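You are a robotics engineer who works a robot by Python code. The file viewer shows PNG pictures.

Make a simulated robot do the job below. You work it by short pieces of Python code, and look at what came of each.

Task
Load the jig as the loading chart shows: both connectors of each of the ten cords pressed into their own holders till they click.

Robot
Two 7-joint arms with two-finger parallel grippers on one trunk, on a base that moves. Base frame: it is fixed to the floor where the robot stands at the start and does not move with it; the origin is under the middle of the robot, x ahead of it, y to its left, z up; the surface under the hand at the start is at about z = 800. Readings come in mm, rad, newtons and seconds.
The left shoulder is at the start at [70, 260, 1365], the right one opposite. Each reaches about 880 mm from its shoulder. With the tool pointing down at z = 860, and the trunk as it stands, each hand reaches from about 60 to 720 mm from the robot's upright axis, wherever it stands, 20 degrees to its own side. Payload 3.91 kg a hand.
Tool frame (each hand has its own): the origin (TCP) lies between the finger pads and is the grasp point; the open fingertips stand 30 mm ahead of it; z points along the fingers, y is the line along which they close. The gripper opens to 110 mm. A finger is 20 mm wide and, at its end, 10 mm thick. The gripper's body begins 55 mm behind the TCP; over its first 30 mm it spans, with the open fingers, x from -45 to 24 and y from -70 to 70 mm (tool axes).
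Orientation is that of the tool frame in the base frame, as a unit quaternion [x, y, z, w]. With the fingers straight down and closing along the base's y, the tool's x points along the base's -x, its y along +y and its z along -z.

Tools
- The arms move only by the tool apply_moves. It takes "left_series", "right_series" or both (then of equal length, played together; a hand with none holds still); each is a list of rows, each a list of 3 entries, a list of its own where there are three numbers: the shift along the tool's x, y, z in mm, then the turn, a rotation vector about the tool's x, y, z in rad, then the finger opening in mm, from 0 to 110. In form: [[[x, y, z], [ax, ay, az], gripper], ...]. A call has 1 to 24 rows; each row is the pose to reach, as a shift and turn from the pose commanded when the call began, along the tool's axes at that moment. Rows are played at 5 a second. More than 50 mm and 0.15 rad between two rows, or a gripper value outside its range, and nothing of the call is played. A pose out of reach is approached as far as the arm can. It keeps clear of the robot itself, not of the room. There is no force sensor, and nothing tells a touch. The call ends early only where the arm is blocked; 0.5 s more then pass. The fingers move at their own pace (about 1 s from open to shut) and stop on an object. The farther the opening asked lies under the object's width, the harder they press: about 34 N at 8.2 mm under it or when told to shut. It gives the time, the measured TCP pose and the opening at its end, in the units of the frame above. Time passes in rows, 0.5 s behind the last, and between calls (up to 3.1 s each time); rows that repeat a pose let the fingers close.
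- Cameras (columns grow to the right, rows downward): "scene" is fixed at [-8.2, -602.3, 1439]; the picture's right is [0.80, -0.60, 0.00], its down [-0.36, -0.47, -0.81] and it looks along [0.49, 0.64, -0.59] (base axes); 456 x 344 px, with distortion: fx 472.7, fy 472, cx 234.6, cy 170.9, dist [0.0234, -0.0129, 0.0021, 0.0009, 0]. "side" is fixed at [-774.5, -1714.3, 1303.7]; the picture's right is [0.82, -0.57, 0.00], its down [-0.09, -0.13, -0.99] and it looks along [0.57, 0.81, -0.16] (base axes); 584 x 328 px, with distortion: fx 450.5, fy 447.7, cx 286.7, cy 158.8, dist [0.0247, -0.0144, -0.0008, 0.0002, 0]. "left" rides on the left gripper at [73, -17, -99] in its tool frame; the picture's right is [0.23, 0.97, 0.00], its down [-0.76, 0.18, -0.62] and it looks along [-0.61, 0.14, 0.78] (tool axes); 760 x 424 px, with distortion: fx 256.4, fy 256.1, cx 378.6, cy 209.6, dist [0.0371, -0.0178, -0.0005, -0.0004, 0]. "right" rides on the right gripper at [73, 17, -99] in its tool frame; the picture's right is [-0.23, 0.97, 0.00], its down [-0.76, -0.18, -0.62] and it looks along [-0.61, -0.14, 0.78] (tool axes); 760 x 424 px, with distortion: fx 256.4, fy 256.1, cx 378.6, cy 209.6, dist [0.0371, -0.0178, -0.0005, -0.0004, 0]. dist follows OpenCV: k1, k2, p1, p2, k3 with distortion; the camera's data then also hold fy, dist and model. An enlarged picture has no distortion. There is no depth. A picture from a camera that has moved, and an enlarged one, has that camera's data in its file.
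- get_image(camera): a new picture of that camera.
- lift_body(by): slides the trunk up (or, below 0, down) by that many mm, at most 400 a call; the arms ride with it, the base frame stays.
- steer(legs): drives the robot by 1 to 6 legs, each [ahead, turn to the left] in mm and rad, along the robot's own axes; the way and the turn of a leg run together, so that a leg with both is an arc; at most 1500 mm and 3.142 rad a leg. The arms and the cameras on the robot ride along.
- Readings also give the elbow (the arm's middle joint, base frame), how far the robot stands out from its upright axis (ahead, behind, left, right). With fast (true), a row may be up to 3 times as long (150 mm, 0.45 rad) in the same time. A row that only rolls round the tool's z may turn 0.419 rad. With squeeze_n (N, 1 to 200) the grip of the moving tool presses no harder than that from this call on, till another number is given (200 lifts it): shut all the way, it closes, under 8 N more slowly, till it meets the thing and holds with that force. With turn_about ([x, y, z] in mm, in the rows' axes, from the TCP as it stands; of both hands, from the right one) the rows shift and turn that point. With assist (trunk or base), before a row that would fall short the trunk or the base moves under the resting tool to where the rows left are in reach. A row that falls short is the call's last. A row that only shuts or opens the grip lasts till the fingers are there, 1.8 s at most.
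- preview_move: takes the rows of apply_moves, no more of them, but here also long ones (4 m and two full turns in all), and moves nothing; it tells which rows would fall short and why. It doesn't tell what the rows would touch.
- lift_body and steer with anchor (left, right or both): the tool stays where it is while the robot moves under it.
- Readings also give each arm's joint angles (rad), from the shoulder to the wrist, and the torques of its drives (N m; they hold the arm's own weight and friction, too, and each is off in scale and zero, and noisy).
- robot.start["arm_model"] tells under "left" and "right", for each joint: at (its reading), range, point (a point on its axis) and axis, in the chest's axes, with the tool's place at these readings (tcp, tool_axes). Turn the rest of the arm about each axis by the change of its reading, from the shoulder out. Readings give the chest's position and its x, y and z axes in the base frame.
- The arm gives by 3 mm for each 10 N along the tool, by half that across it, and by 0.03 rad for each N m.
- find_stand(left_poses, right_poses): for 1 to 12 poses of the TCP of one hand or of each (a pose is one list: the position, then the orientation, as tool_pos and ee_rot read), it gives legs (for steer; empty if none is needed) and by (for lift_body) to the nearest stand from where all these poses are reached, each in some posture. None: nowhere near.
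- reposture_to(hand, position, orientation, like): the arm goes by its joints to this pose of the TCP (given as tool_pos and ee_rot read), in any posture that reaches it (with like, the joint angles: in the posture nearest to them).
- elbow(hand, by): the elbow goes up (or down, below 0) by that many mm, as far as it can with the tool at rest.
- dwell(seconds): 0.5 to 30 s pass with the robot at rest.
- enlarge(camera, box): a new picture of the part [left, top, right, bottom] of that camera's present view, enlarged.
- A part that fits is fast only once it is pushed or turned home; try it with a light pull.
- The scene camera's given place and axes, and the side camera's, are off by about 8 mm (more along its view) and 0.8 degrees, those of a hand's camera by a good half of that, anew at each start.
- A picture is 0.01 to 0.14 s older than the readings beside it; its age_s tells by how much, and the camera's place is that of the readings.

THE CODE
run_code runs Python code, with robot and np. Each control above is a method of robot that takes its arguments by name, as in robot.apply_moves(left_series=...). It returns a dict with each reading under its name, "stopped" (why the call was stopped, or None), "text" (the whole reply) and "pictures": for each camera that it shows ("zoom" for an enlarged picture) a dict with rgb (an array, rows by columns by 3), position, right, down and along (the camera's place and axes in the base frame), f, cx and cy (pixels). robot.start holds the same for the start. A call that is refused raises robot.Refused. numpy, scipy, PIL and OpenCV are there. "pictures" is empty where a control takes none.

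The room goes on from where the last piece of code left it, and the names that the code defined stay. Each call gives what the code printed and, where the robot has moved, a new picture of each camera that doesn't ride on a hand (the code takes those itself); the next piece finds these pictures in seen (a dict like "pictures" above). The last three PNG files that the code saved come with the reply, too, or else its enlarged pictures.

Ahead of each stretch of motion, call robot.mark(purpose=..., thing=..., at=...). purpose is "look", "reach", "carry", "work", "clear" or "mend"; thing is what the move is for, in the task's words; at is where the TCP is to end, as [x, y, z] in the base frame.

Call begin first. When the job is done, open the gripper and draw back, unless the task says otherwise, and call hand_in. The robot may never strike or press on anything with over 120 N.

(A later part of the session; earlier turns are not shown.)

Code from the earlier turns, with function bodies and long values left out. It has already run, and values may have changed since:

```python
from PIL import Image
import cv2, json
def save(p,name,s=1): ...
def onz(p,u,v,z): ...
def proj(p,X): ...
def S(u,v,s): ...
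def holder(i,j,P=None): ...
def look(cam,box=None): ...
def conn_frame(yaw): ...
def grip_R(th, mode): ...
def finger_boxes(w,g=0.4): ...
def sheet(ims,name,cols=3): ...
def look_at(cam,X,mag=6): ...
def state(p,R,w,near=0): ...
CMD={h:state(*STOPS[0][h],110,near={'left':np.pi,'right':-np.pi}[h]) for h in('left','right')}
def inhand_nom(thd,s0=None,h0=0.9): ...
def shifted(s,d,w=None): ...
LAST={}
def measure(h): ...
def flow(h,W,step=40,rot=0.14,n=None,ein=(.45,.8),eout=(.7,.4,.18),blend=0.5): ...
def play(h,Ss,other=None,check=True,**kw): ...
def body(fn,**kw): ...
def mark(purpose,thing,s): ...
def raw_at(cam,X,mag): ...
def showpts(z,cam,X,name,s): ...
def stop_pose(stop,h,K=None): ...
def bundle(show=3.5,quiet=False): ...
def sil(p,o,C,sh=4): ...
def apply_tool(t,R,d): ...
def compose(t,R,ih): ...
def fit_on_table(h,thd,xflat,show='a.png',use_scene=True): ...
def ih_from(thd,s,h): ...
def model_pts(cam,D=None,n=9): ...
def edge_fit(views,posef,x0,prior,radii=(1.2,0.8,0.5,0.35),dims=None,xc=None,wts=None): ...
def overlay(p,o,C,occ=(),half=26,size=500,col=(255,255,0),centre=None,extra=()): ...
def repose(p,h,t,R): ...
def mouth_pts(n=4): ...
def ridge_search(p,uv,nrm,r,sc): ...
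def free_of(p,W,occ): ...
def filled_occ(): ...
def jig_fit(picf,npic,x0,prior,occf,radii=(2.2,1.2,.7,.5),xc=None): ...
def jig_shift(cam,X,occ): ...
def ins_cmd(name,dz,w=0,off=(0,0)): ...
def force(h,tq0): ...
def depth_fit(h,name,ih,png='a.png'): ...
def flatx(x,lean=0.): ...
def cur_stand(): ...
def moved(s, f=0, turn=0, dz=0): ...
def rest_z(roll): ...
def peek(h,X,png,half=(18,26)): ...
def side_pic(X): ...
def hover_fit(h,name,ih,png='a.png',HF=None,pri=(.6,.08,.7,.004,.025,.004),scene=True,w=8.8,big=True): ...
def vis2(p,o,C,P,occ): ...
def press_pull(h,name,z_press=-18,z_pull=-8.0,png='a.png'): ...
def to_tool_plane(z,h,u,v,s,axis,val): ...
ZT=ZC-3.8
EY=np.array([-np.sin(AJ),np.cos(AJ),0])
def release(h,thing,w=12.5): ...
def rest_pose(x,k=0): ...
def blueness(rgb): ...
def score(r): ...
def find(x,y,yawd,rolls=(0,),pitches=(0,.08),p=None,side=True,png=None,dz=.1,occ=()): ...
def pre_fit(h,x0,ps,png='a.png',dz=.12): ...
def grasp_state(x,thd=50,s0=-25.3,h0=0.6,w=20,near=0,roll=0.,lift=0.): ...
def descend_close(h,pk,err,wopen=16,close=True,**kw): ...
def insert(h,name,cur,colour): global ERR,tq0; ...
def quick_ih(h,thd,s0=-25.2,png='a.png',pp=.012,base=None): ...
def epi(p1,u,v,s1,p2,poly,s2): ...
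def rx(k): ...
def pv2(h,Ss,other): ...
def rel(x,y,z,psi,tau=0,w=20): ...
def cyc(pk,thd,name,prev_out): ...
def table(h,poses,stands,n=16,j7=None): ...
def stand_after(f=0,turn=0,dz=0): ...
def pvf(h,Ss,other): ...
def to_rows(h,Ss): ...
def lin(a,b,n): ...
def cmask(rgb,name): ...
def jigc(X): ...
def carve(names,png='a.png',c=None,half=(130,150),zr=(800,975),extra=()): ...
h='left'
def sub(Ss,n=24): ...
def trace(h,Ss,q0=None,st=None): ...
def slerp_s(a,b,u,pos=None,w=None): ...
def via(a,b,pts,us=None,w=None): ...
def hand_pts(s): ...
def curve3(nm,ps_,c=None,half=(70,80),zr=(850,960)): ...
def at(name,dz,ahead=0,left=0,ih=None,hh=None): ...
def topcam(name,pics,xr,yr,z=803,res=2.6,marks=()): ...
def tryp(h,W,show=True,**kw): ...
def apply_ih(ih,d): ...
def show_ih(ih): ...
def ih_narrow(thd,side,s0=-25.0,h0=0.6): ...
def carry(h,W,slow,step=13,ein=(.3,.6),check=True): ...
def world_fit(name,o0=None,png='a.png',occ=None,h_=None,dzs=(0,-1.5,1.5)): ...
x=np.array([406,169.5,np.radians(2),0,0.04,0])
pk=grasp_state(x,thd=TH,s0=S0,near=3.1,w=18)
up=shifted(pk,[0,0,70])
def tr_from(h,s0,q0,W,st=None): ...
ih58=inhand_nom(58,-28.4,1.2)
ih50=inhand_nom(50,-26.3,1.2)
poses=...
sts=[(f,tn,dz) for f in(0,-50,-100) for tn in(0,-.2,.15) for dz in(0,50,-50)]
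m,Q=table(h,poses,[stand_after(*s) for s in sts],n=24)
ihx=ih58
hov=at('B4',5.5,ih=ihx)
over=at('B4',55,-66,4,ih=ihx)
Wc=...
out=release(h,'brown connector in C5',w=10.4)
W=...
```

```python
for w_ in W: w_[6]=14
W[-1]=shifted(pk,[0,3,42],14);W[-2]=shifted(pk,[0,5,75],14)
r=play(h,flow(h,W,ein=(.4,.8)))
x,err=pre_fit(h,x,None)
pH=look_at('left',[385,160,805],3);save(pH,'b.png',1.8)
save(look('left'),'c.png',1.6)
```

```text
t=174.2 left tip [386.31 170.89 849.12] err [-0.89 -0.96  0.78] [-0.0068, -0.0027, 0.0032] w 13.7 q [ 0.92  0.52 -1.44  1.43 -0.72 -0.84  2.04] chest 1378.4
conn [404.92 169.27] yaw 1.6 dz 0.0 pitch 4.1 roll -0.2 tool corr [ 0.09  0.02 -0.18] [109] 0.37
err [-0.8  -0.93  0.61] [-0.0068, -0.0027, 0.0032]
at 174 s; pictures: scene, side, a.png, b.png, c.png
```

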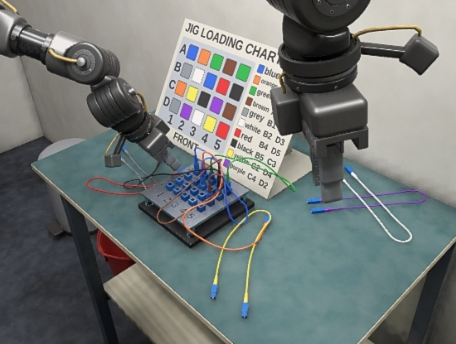

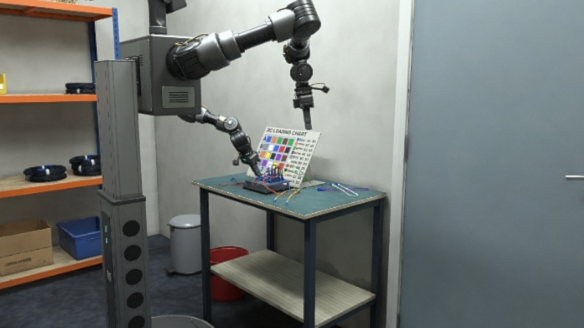

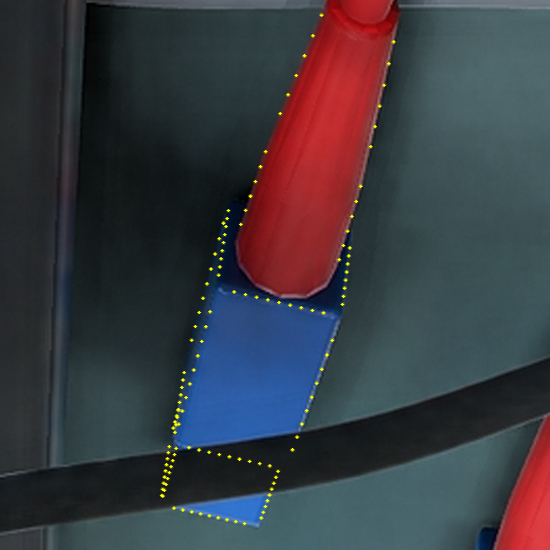

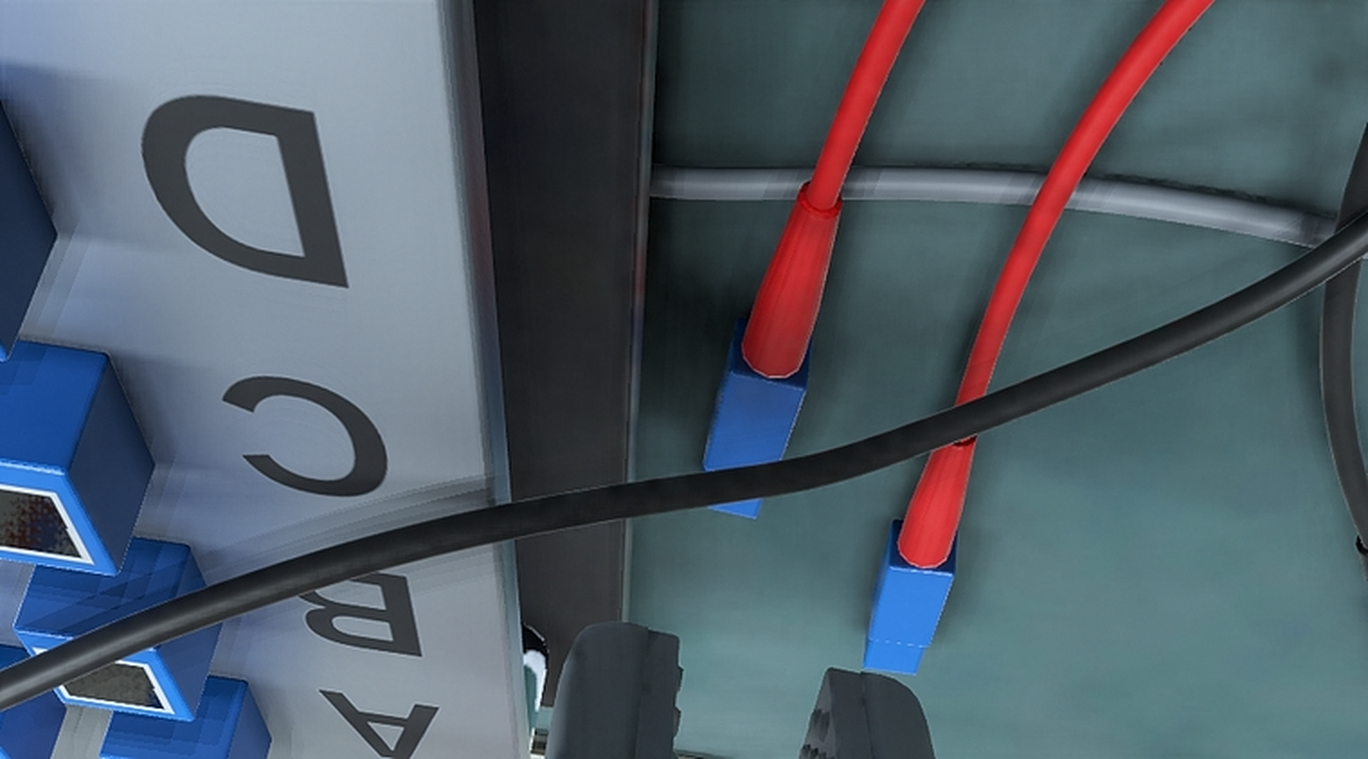

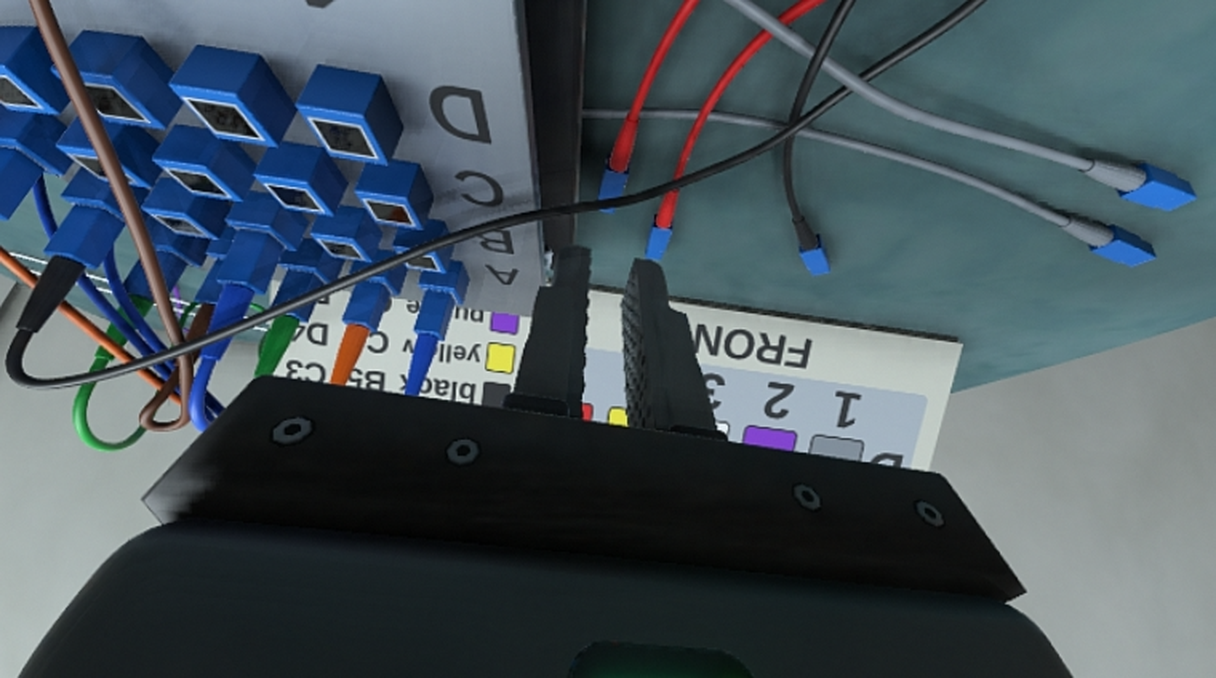

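```python
t0,R0_=measure(h);zs=[raw_at(h,holder(2.5,1),2.6)]
def tool(x): return apply_tool(t0,R0_,x)
def occf(x): t,R=tool(x);return [(t,R,finger_boxes(14,1.0))]+filled_occ()
best=None
for d in([0,0,0],[1.5,0,0],[-1.5,0,0],[0,1.5,0],[0,-1.5,0],[0,0,1.5],[0,0,-1.5]):
    r=jig_fit(lambda x,k:repose(zs[k],h,*tool(x)),1,list(d)+[0,0,0],np.array([1.2,1.2,1.2,.003,.003,.003]),occf)
    if best is None or sum(r[1])/(r[2]+.3)>sum(best[1])/(best[2]+.3): best=r
print(best[0][:3],np.round(best[0][3:],4),best[1],best[2]);tc=tool(best[0])
pw=repose(zs[0],h,*tc);im=pw['rgb'].copy()
for u in proj(pw,best[3]): cv2.circle(im,(int(u[0]*16),int(u[1]*16)),14,(255,0,80),-1,cv2.LINE_AA,4)
Image.fromarray(im).resize((1330,742)).save('a.png')
pb=repose(raw_at(h,[385,160,805],3),h,*tc)
for z in(803,812,820): print(z,[onz(pb,*S(u,v,1.8),z)[:2] for u,v in((658,10),(641,340),(628,600))])
print('plate',[onz(pb,*S(u,v,1.8),846)[:2] for u,v in((472,10),(498,340),(520,600))])
print(state(*tc,0,3.1)-CMD[h])
ph=repose(raw_at(h,[380,169,804],4.2),h,*tc);r=edge_fit([(ph,())],rest_pose,x,np.array([3,3,.1,.12,.08,.15]),radii=(1.2,.8,.5,.35,.25));print(r[0],r[2],r[3])
```

```text
[ 0.53  1.01 -0.17] [ 0. -0.  0.] [144] 0.2661667747882751
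803 [array([345.76, 150.3 ]), array([383.86, 155.18]), array([433.97, 161.66])]
812 [array([339.39, 150.37]), array([374.63, 154.89]), array([420.99, 160.88])]
820 [array([333.73, 150.43]), array([366.43, 154.62]), array([409.46, 160.19])]
plate [array([318.56, 140.24]), array([343.38, 143.52]), array([375.97, 147.97])]
[ -0.36   0.06   0.62  -0.    -0.     0.   -14.  ]
[405.44 170.33   0.03   0.01   0.06   0.  ] [109] 0.4117747568584085
at 174 s; pictures: a.png
```

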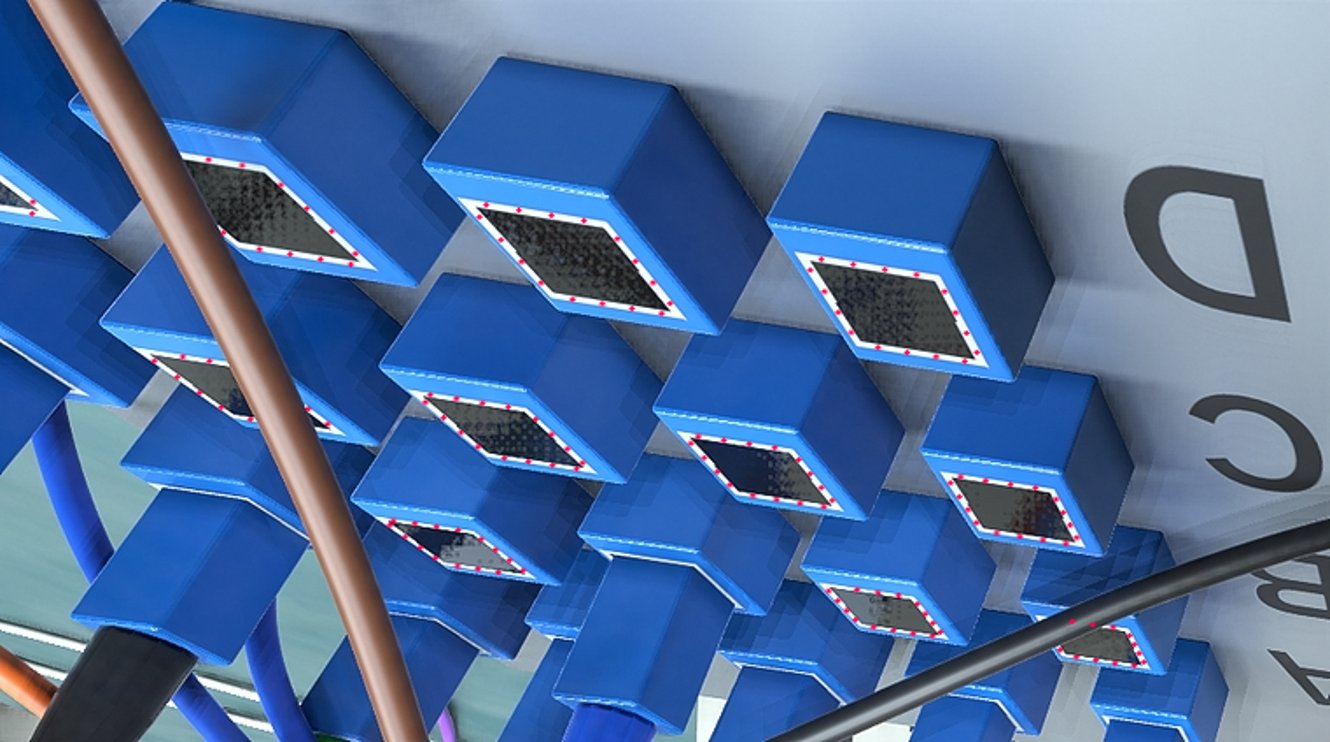

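```python
xr=r[0].copy();e=state(*tc,0,3.1)-CMD[h];e[6]=0;print(e)
print('gy1',onz(pb,*S(750,182,1.8),801.2),onz(pb,*S(950,184,1.8),801.2),'black',[onz(pb,*S(750,480,1.8),z) for z in(830,838,846)])
o,C=rest_pose(xr);print('boot axis',o+C@[-41,0,0],o+C@[-49,0,0])
def boot_state(px,py,hz,yaw,w,thd=58):
    R=conn_frame(yaw)@grip_R(np.radians(thd),-1);return state(np.array([px,py,ZT+hz])-R@[10,0,30],R,w,3.1)
yj=0.1295;w0=9.0
edge=lambda x_:155.3+(x_-378)*np.tan(yj)
yc=edge(360.5)+1.3+10.5+w0/2;print('centre',yc,'inner at 364.5',yc-w0/2+4*np.tan(yj))
b0=boot_state(360.5,yc,3.0,yj,w0)-e
Ss=flow(h,[shifted(b0,[16,2.5,30]),shifted(b0,[0,0,22]),shifted(b0,[0,0,10]),b0],step=11,ein=(.6,),eout=(.6,.3))
print(np.array(Ss)[:,[0,1,2,3,6]]);mark('reach','red connector (its boot, to draw it off the jig)',b0)
r=play(h,Ss);save(look_at('left',[375,165,805],3.5),'a.png',1.6);save(look('left'),'b.png',1.6)
```

```text
[-0.36  0.06  0.62 -0.   -0.    0.    0.  ]
gy1 [361.5  162.37 801.2 ] [355.46 181.38 801.2 ] black [array([370.44, 167.76, 830.  ]), array([361.01, 166.34, 838.  ]), array([351.59, 164.92, 846.  ])]
boot axis [364.53 169.14 805.61] [356.55 168.91 806.08]
centre 169.32099591110472 inner at 364.5 165.34191113142364
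[[385.76 172.31 842.36   3.23  11.37]
 [379.15 171.89 834.45   3.27   9.06]
 [370.6  170.57 827.96   3.28   9.  ]
 [369.27 170.36 817.26   3.28   9.  ]
 [369.27 170.36 810.68   3.28   9.  ]
 [369.27 170.36 807.39   3.28   9.  ]]
t=175.7 left tip [370.17 170.03 809.1 ] err [ 0.9  -0.33  1.7 ] [-0.0044, -0.0031, 0.0017] w 9.4 q [ 0.86  0.48 -1.52  1.38 -0.54 -0.92  2.04] chest 1378.5
at 176 s; pictures: scene, side, a.png, b.png
```

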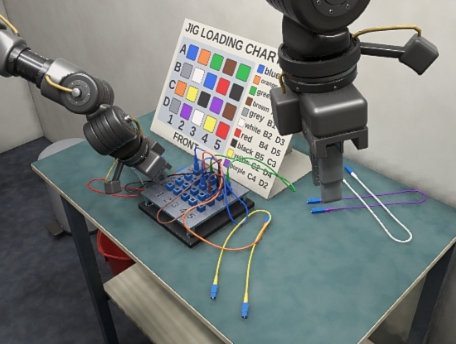

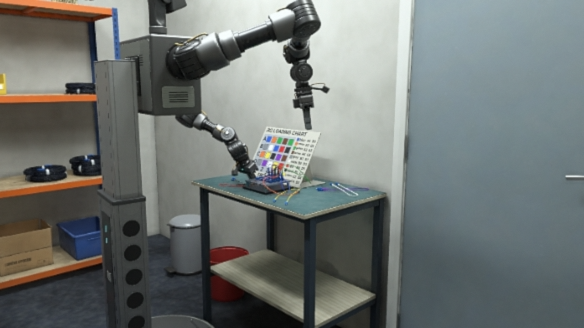

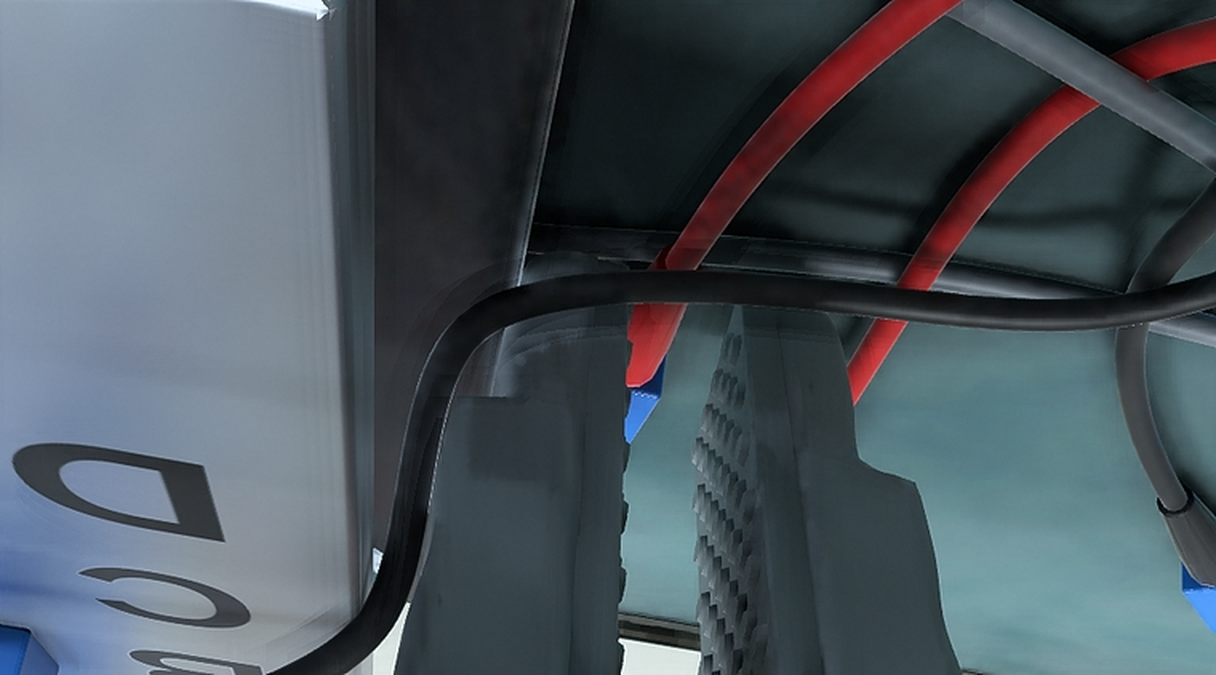

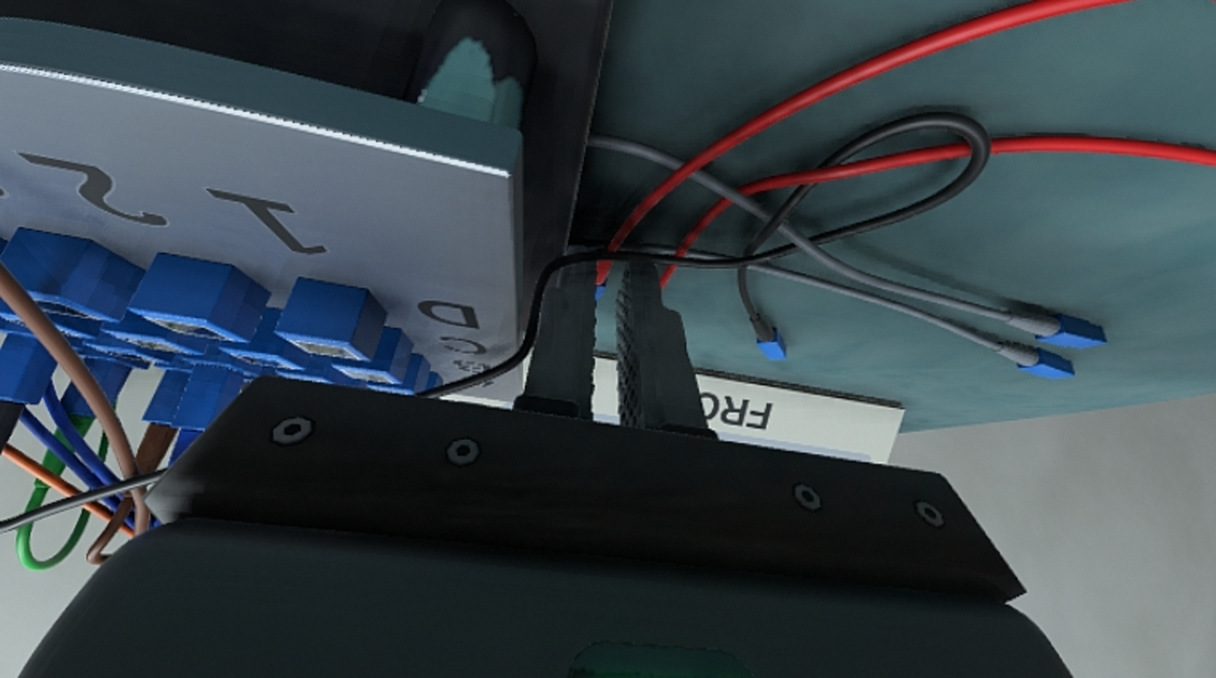

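```python
mark('work','red connector (draw it off the jig)',shifted(b0,11*EY))
c0=shifted(b0,[0,0,-.7],3.0);r=play(h,[c0],check=False)
r=play(h,[shifted(c0,u*11*EY) for u in(.3,.75,1)]+[shifted(c0,11*EY,15)],check=False)
save(look_at('left',[385,181,805],4),'a.png',1.6);save(look('left'),'b.png',1.6)
```

```text
t=176.3 left tip [369.73 169.44 807.6 ] err [ 0.46 -0.91  0.91] [-0.0061, -0.0043, 0.0043] w 4.4 q [ 0.86  0.48 -1.52  1.38 -0.54 -0.91  2.04] chest 1378.5
t=177.4 left tip [366.29 180.16 807.5 ] err [-1.56 -1.11  0.81] [-0.0072, -0.0059, 0.0051] w 14.6 q [ 0.85  0.51 -1.52  1.4  -0.52 -0.9   2.03] chest 1378.5
at 177 s; pictures: scene, side, a.png, b.png
```

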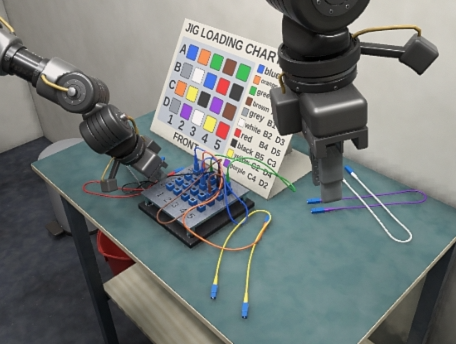

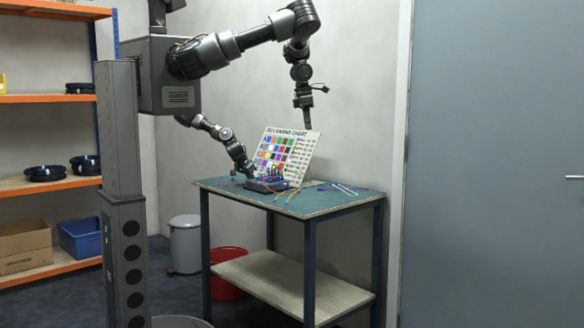

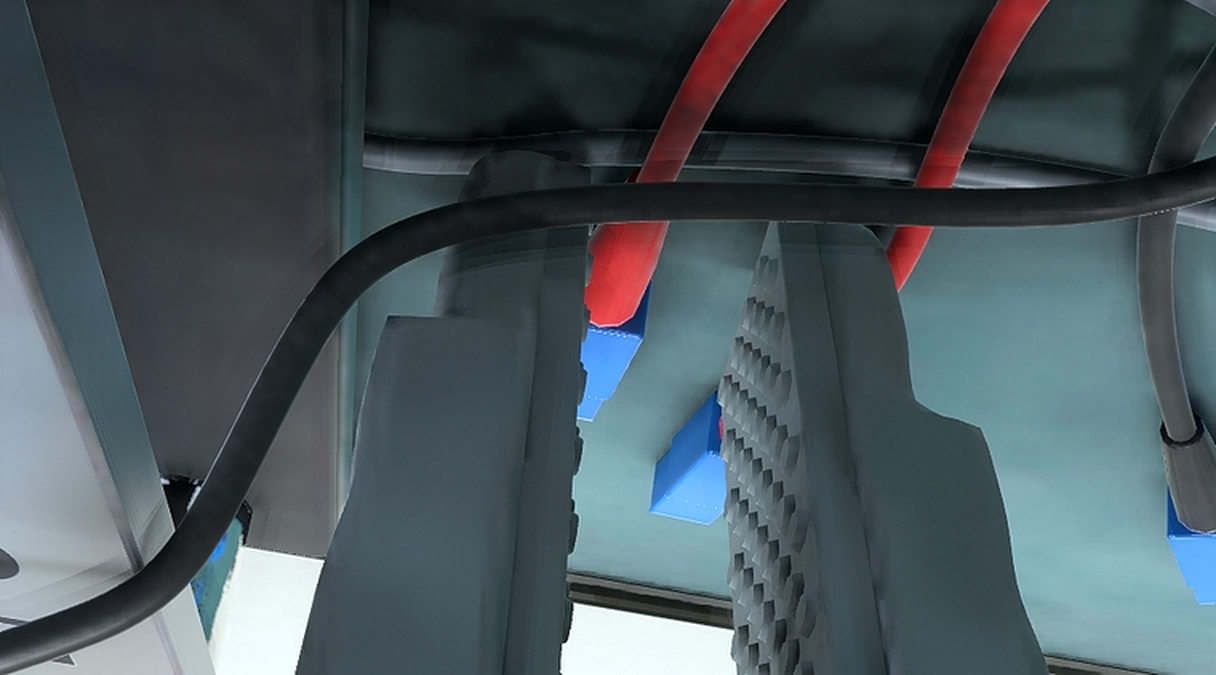

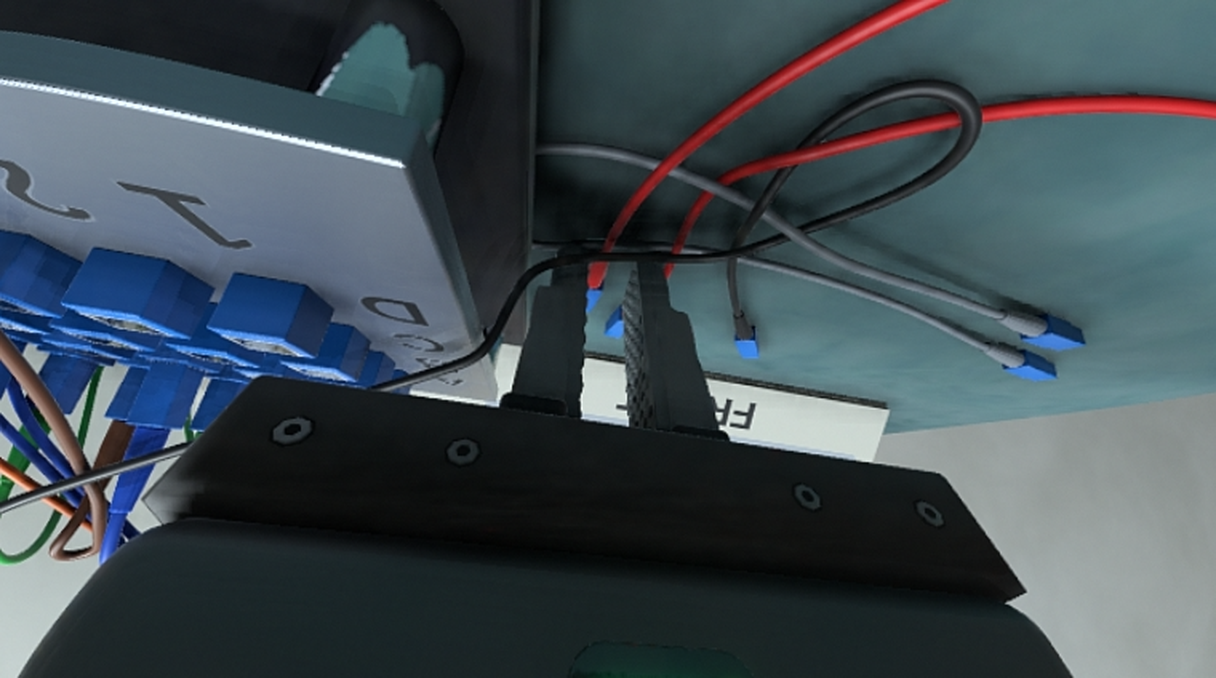

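```python
t0,R0_=measure(h);dcorr=np.array([0.53,1.0,-0.17]);tt=t0+dcorr
ph=repose(raw_at(h,[380,181,804],5.5),h,tt,R0_);oc=[(tt,R0_,finger_boxes(14.6,0.8))];best=None
for yw in(.03,.08,.13):
  for y0 in(180,182,184):
    r=edge_fit([(ph,oc)],rest_pose,[402.5,y0+(yw-.03)*40,yw,0,.06,0],np.array([1.0,3,.1,.12,.04,.1]),radii=(1.2,.8,.5,.35,.25))
    if best is None or score(r)>score(best): best=r
xr=best[0];print(xr,np.degrees(xr[2]),best[2],best[3]);sheet([overlay(ph,*rest_pose(xr),oc,half=20,size=700,centre=rest_pose(xr)[0]+[-26,0,0])],'a.png')
e=state(tt,R0_,0,3.1)-CMD[h];e[6]=0;pk=grasp_state(xr,thd=58,s0=-27.9,near=3.1,w=15);print(e,pk,CMD[h],hand_pts(pk)[:8].round())
```

```text
[402.9  181.22   0.09   0.01   0.03   0.08] 5.358563077323738 [32] 0.20347618749989155
[-1.03 -0.11  0.64 -0.01 -0.01  0.01  0.  ] [383.66 179.42 806.62   3.24  -0.52   0.    15.  ] [367.85 181.27 806.69   3.28  -0.56  -0.    15.  ] [[387. 109. 903.]
 [372. 108. 929.]
 [373. 249. 903.]
 [359. 247. 929.]
 [327. 104. 868.]
 [312. 102. 894.]
 [314. 243. 868.]
 [299. 242. 894.]]
at 177 s; pictures: a.png
```

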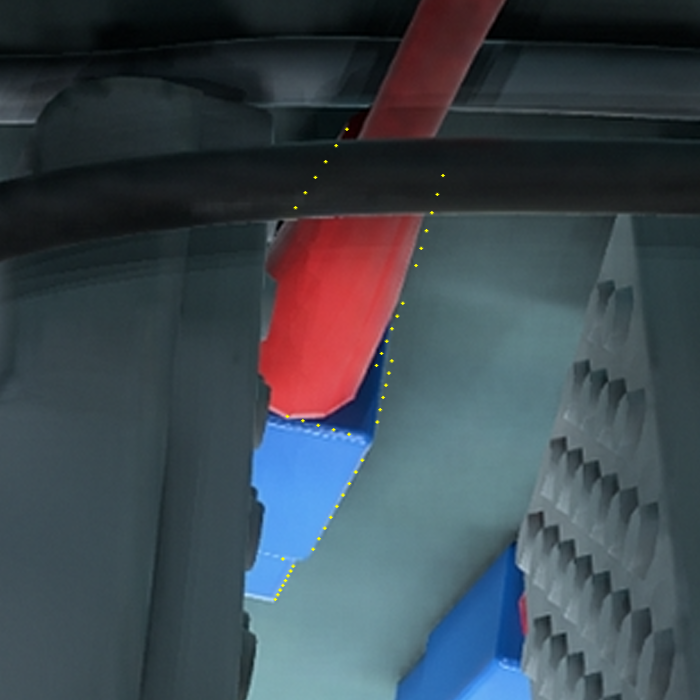

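```python
e[0]=-0.6;e[2]=0.5;tg=pk-e;tg[6]=15;a=CMD[h].copy();mark('reach','red connector',pk)
r=play(h,[a+(tg-a)*u+np.array([0,0,dz,0,0,0,0]) for u,dz in((.3,.5),(.7,.8),(.95,.3),(1,0))]+[shifted(tg,0,0)],check=False)
IH=quick_ih(h,58,s0=-27.9,png='a.png');print(r['left_gripper_width'])
```

```text
t=179.0 left tip [383.34 177.67 807.84] err [-0.92 -1.85  1.72] [-0.0018, -0.0012, 0.005] w 4.4 q [ 0.87  0.47 -1.48  1.31 -0.59 -0.83  2.  ] chest 1378.5
in hand [47] 0.54 slant 57.50 deg, finger corner s -29.06 h 1.05, nose y 0.18, yaw 0.53 roll 0.00
4.4
at 179 s; pictures: scene, side, a.png
```

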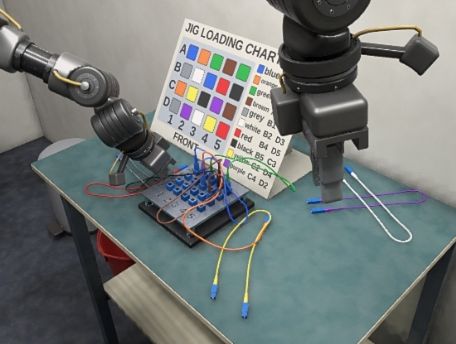

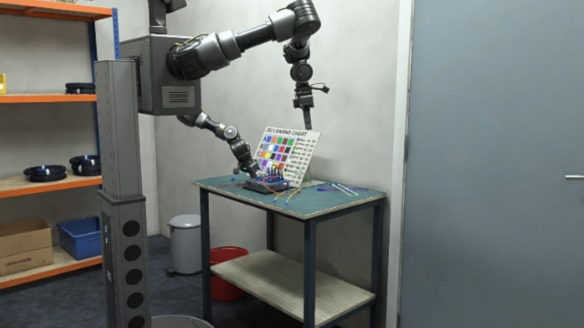

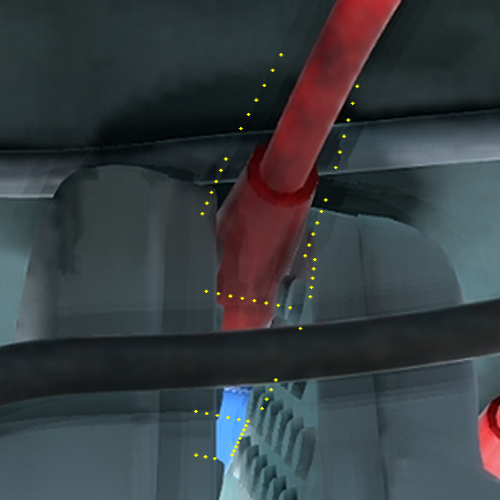

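```python
save(look_at('left',[392,180,805],4),'a.png',1.6);save(look('left'),'b.png',1.6)
t0,R0_=measure(h);tt=t0+dcorr;print('corner',tt+R0_@[10,0,30],'front corner',tt+R0_@[-10,0,30])
pb=repose(raw_at(h,[392,180,805],4),h,tt,R0_)
print(look_at('side',[380,180,810],6)['rgb'].shape);save(look_at('side',[380,180,810],6),'c.png',2.4)
```

```text
corner [375.23 177.82 802.7 ] front corner [392.5  179.53 812.64]
(327, 584, 3)
at 179 s; pictures: a.png, b.png, c.png
```

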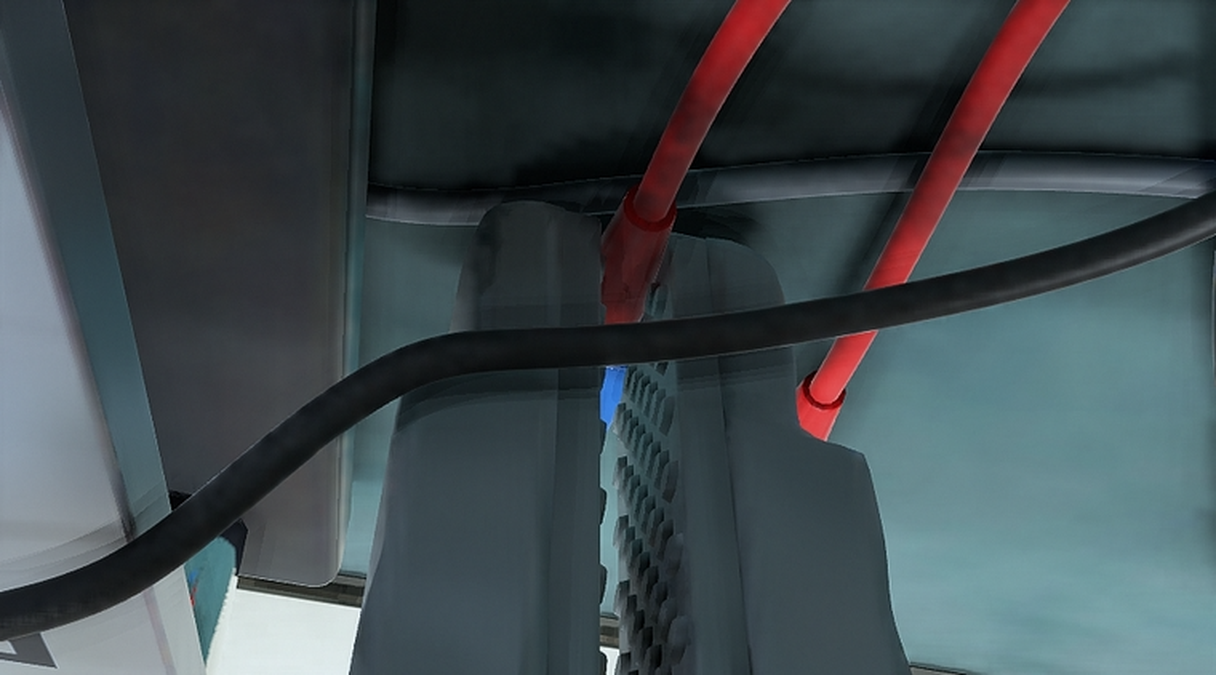

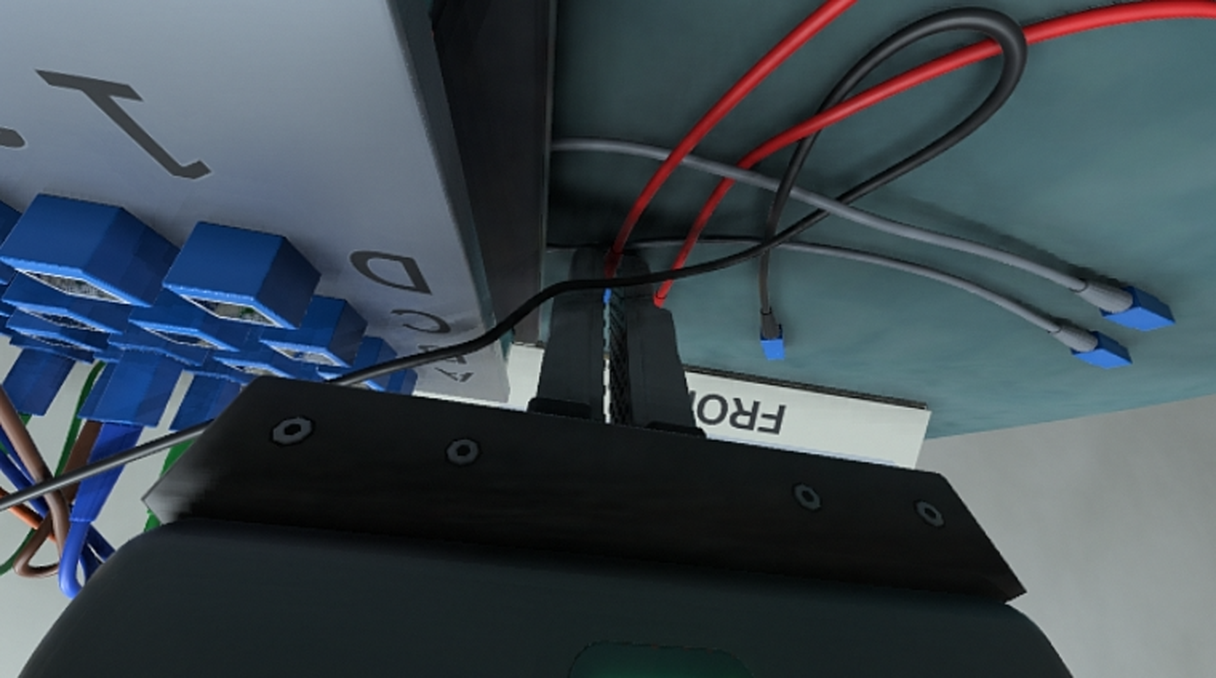

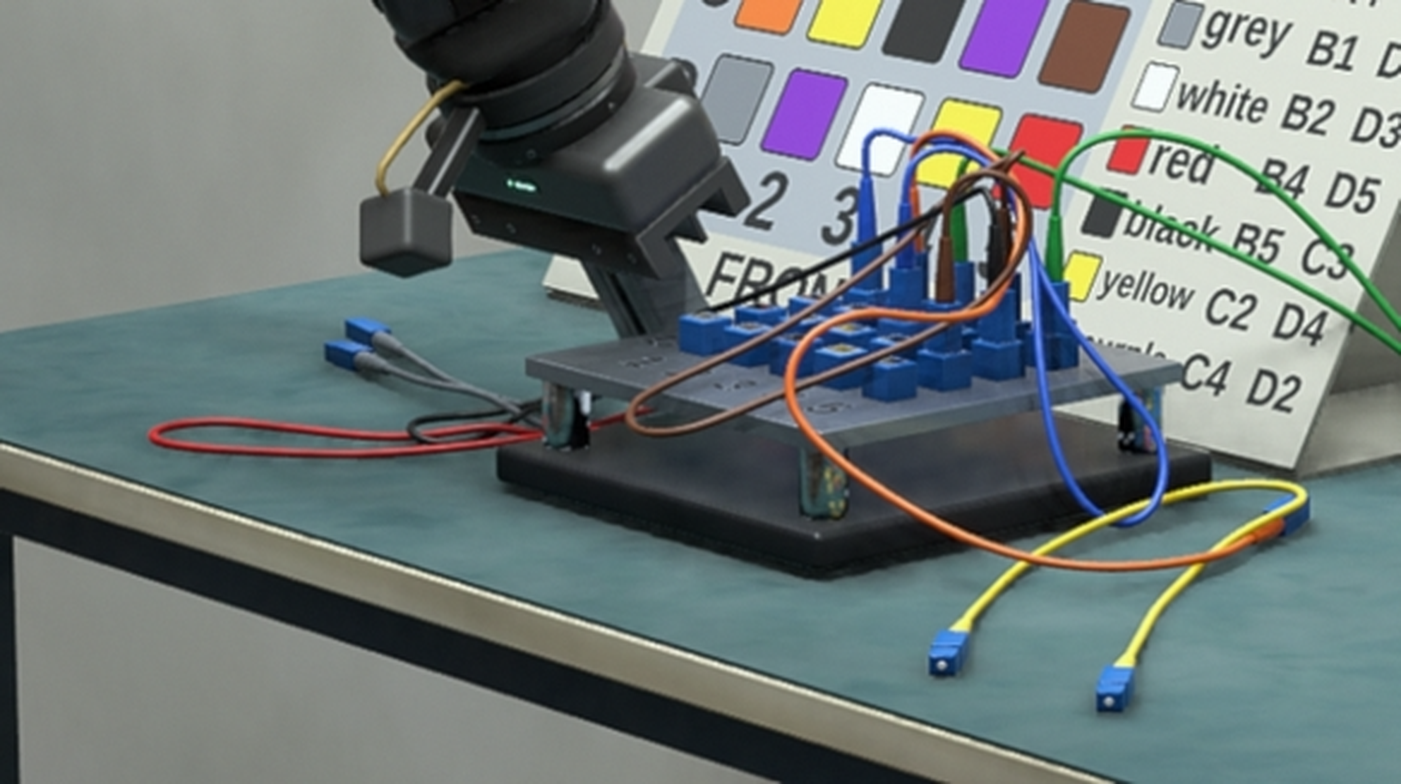

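```python
print('red far boot end',onz(pb,*S(822,392,1.6),804.5),'gy1',onz(pb,*S(530,197,1.6),801.2),onz(pb,*S(750,185,1.6),801.2))
mark('mend','red connector (grip its body)',pk+np.r_[17,1.5,0,0,0,0,0])
a=shifted(CMD[h],0,14);r=play(h,[a,shifted(a,[0,0,5.5])],check=False)
t0,R0_=measure(h);tt=t0+dcorr;ph=repose(raw_at(h,[396,181,804],5.5),h,tt,R0_);oc=[(tt,R0_,finger_boxes(13.6,0.8))];best=None
for x0 in(417,419,421):
  for y0 in(180,182):
    r=edge_fit([(ph,oc)],rest_pose,[x0,y0,.09,0,.06,0],np.array([3,3,.1,.12,.04,.1]),radii=(1.2,.8,.5,.35,.25))
    if best is None or score(r)>score(best): best=r
xr=best[0];print(xr,np.degrees(xr[2]),best[2],best[3]);sheet([overlay(ph,*rest_pose(xr),oc,half=20,size=700,centre=rest_pose(xr)[0]+[-26,0,0])],'a.png')
print('corner',tt+R0_@[10,0,30]);save(look_at('left',[392,180,805],4),'b.png',1.6)
```

```text
red far boot end [392.44 203.04 804.5 ] gy1 [377.92 169.   801.2 ] [368.02 185.51 801.2 ]
t=180.1 left tip [383.28 178.32 809.8 ] err [-0.98 -1.21 -1.82] [-0.0021, -0.0016, 0.0051] w 14.3 q [ 0.87  0.48 -1.48  1.33 -0.6  -0.83  2.01] chest 1378.5
[418.44 180.67   0.05   0.01  -0.07  -0.01] 2.761922796647861 [39] 0.22314947958065734
corner [375.18 178.46 804.65]
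at 180 s; pictures: scene, side, a.png, b.png
```

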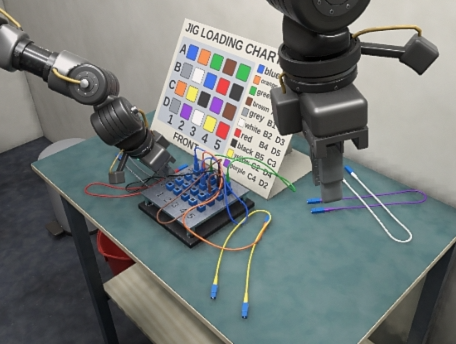

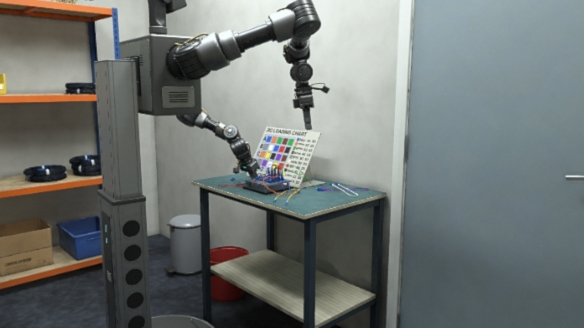

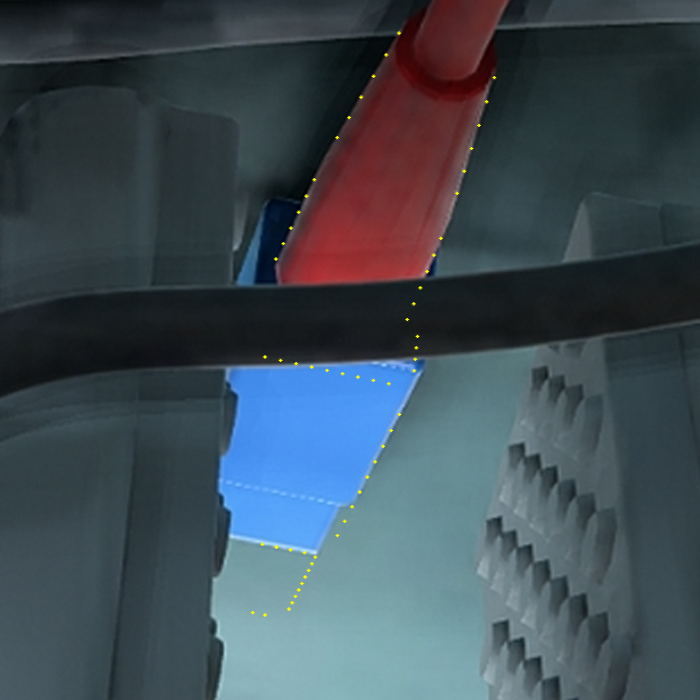

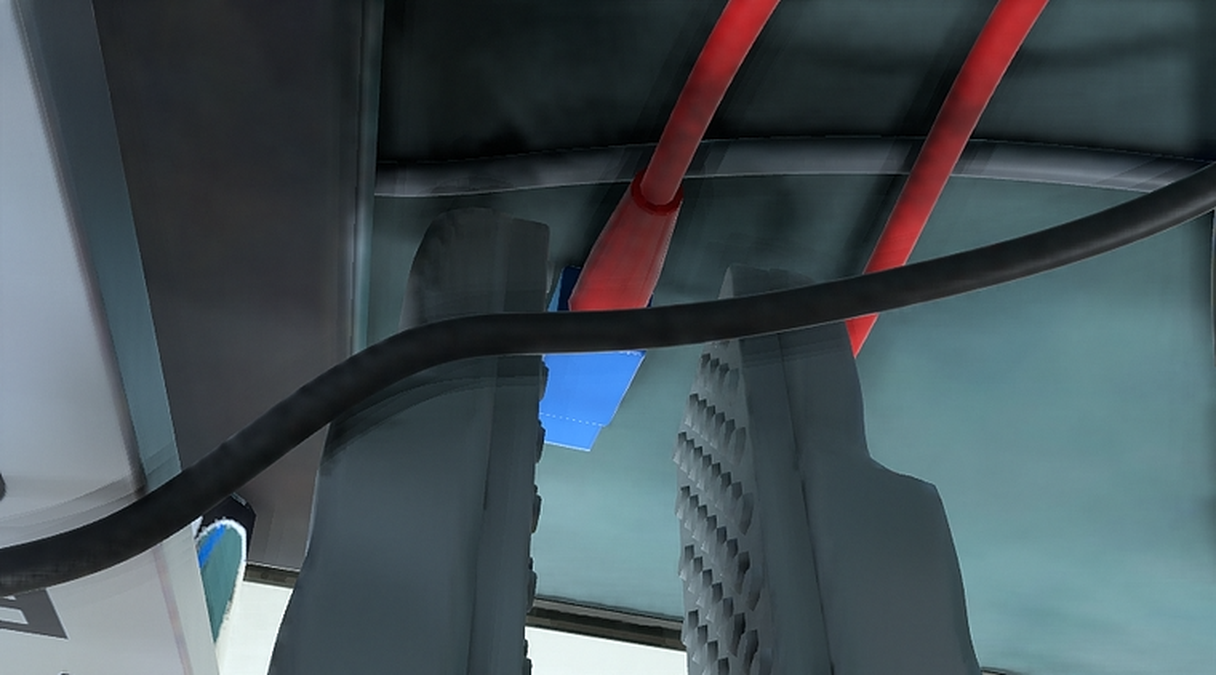

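```python
best=None
for x0 in(413,414.5,416,417.5):
  for pt in(.02,.06):
    r=edge_fit([(ph,oc)],rest_pose,[x0,180.5,.07,0,pt,0],np.array([3,3,.1,.12,.02,.1]),radii=(.8,.5,.35,.25));print(r[0],r[2],round(r[3],2))
    if r[0][4]>-.01 and(best is None or score(r)>score(best)): best=r
xr=best[0];sheet([overlay(ph,*rest_pose(xr),oc,half=20,size=700,centre=rest_pose(xr)[0]+[-26,0,0])],'a.png')
```

```text
[414.47 181.18   0.08  -0.43   0.07  -0.  ] [57] 0.31
[413.82 181.03   0.09  -0.12   0.07  -0.  ] [58] 0.38
[413.72 181.     0.09  -0.05   0.07   0.  ] [57] 0.4
[413.97 181.08   0.09  -0.24   0.08  -0.  ] [59] 0.24
[414.21 181.13   0.09  -0.36   0.08   0.  ] [58] 0.24
[417.13 181.08   0.07   0.01   0.01  -0.02] [42] 0.29
[416.53 180.55   0.06  -0.04  -0.    -0.16] [46] 0.53
[418.33 180.76   0.05   0.02  -0.05  -0.01] [40] 0.18
at 180 s; pictures: a.png
```

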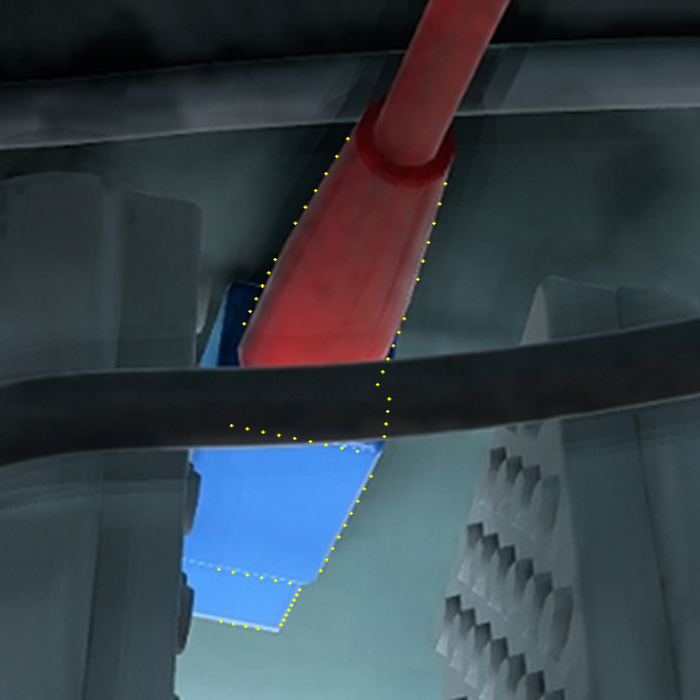

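```python
xr[3]=0;pk=grasp_state(xr,thd=58,s0=-27.9,near=3.1,w=14);e=state(tt,R0_,0,3.1)-CMD[h];e[6]=0;e[2]=0.3;tg=pk-e;a=CMD[h].copy();print(pk,e,a)
Ss=[a+(tg-a)*u for u in(.4,.85,1,1)];Ss[0][2]=a[2];Ss[1][2]=a[2]-.3*(a[2]-tg[2])
r=play(h,Ss+[shifted(tg,0,0)],check=False)
IH=quick_ih(h,58,s0=-27.9,png='a.png');print(r['left_gripper_width'])
```

```text
[394.86 179.4  807.05   3.23  -0.48   0.    14.  ] [-0.45 -0.21  0.3  -0.   -0.    0.01  0.  ] [384.26 179.53 811.62   3.24  -0.52  -0.01  14.  ]
t=181.9 left tip [396.02 178.88 806.35] err [ 0.71 -0.73 -0.4 ] [-0.0004, -0.0025, 0.0026] w 7.5 q [ 0.91  0.44 -1.48  1.24 -0.65 -0.76  2.02] chest 1376.8
in hand [41] 0.36 slant 57.85 deg, finger corner s -28.81 h 0.92, nose y -0.01, yaw -0.07 roll 0.00
7.5
at 182 s; pictures: scene, side, a.png
```

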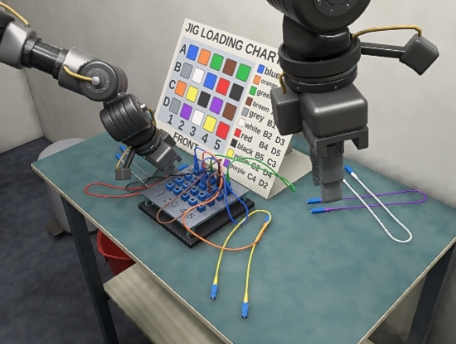

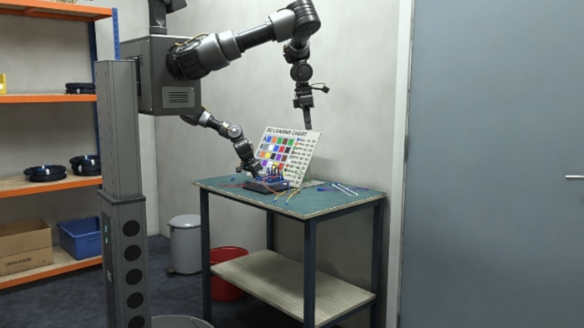

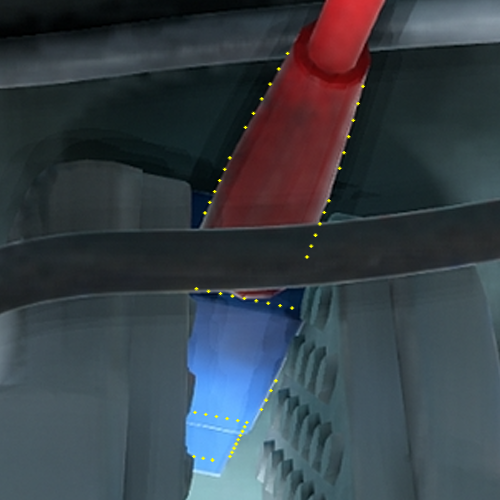

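```python
a=CMD[h].copy();hov=at('B4',5.5);mark('carry','red connector to B4',hov)
s1=shifted(a,[18,8,14]);s2=shifted(a,[48,24,50]);s3=shifted(a,[52,28,100]);s3[3]-=.25
over=at('B4',58,-62,4);over[4]-=.15
Wc=[np.r_[425,200,945,2.2,-0.2,0,0],np.r_[385,160,975,1.3,0.05,-.1,0],np.r_[345,90,970,0.45,0.45,-.12,0],over,at('B4',5,-55,2)]
tryp(h,[s1,s2,s3]+Wc+[hov,at('B4',-18)])
r=play(h,flow(h,[s1,s2,s3],step=30,ein=(.3,.6),eout=(.7,.4)))
best=None
for s_ in(-28,-29,-30,-31):
    ih=quick_ih(h,58,s0=s_,png='a.png' if s_==-30 else None)
save(look('left'),'b.png',1.6)
```

```text
32 ok q3 max -1.42 j5 min -1.36 j6 min -1.16 j2 min -0.19 end [ 1.28 -0.19 -2.55  1.27 -0.86 -1.04  0.28]
t=183.8 left tip [447.31 205.56 907.09] err [-0.   -2.05  0.33] [-0.0015, 0.0032, -0.0] w 7.5 q [ 1.09  0.54 -1.42  1.28 -0.85 -0.55  1.85] chest 1380.0
in hand [52] 0.28 slant 59.20 deg, finger corner s -30.08 h 1.12, nose y -0.17, yaw -0.39 roll -0.01
in hand [53] 0.26 slant 59.17 deg, finger corner s -30.09 h 1.11, nose y -0.17, yaw -0.40 roll -0.01
in hand [54] 0.34 slant 58.71 deg, finger corner s -30.28 h 1.03, nose y -0.14, yaw -0.27 roll -0.01
in hand [52] 0.23 slant 59.28 deg, finger corner s -30.74 h 1.28, nose y -0.16, yaw -0.40 roll -0.00
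at 184 s; pictures: scene, side, a.png, b.png
```

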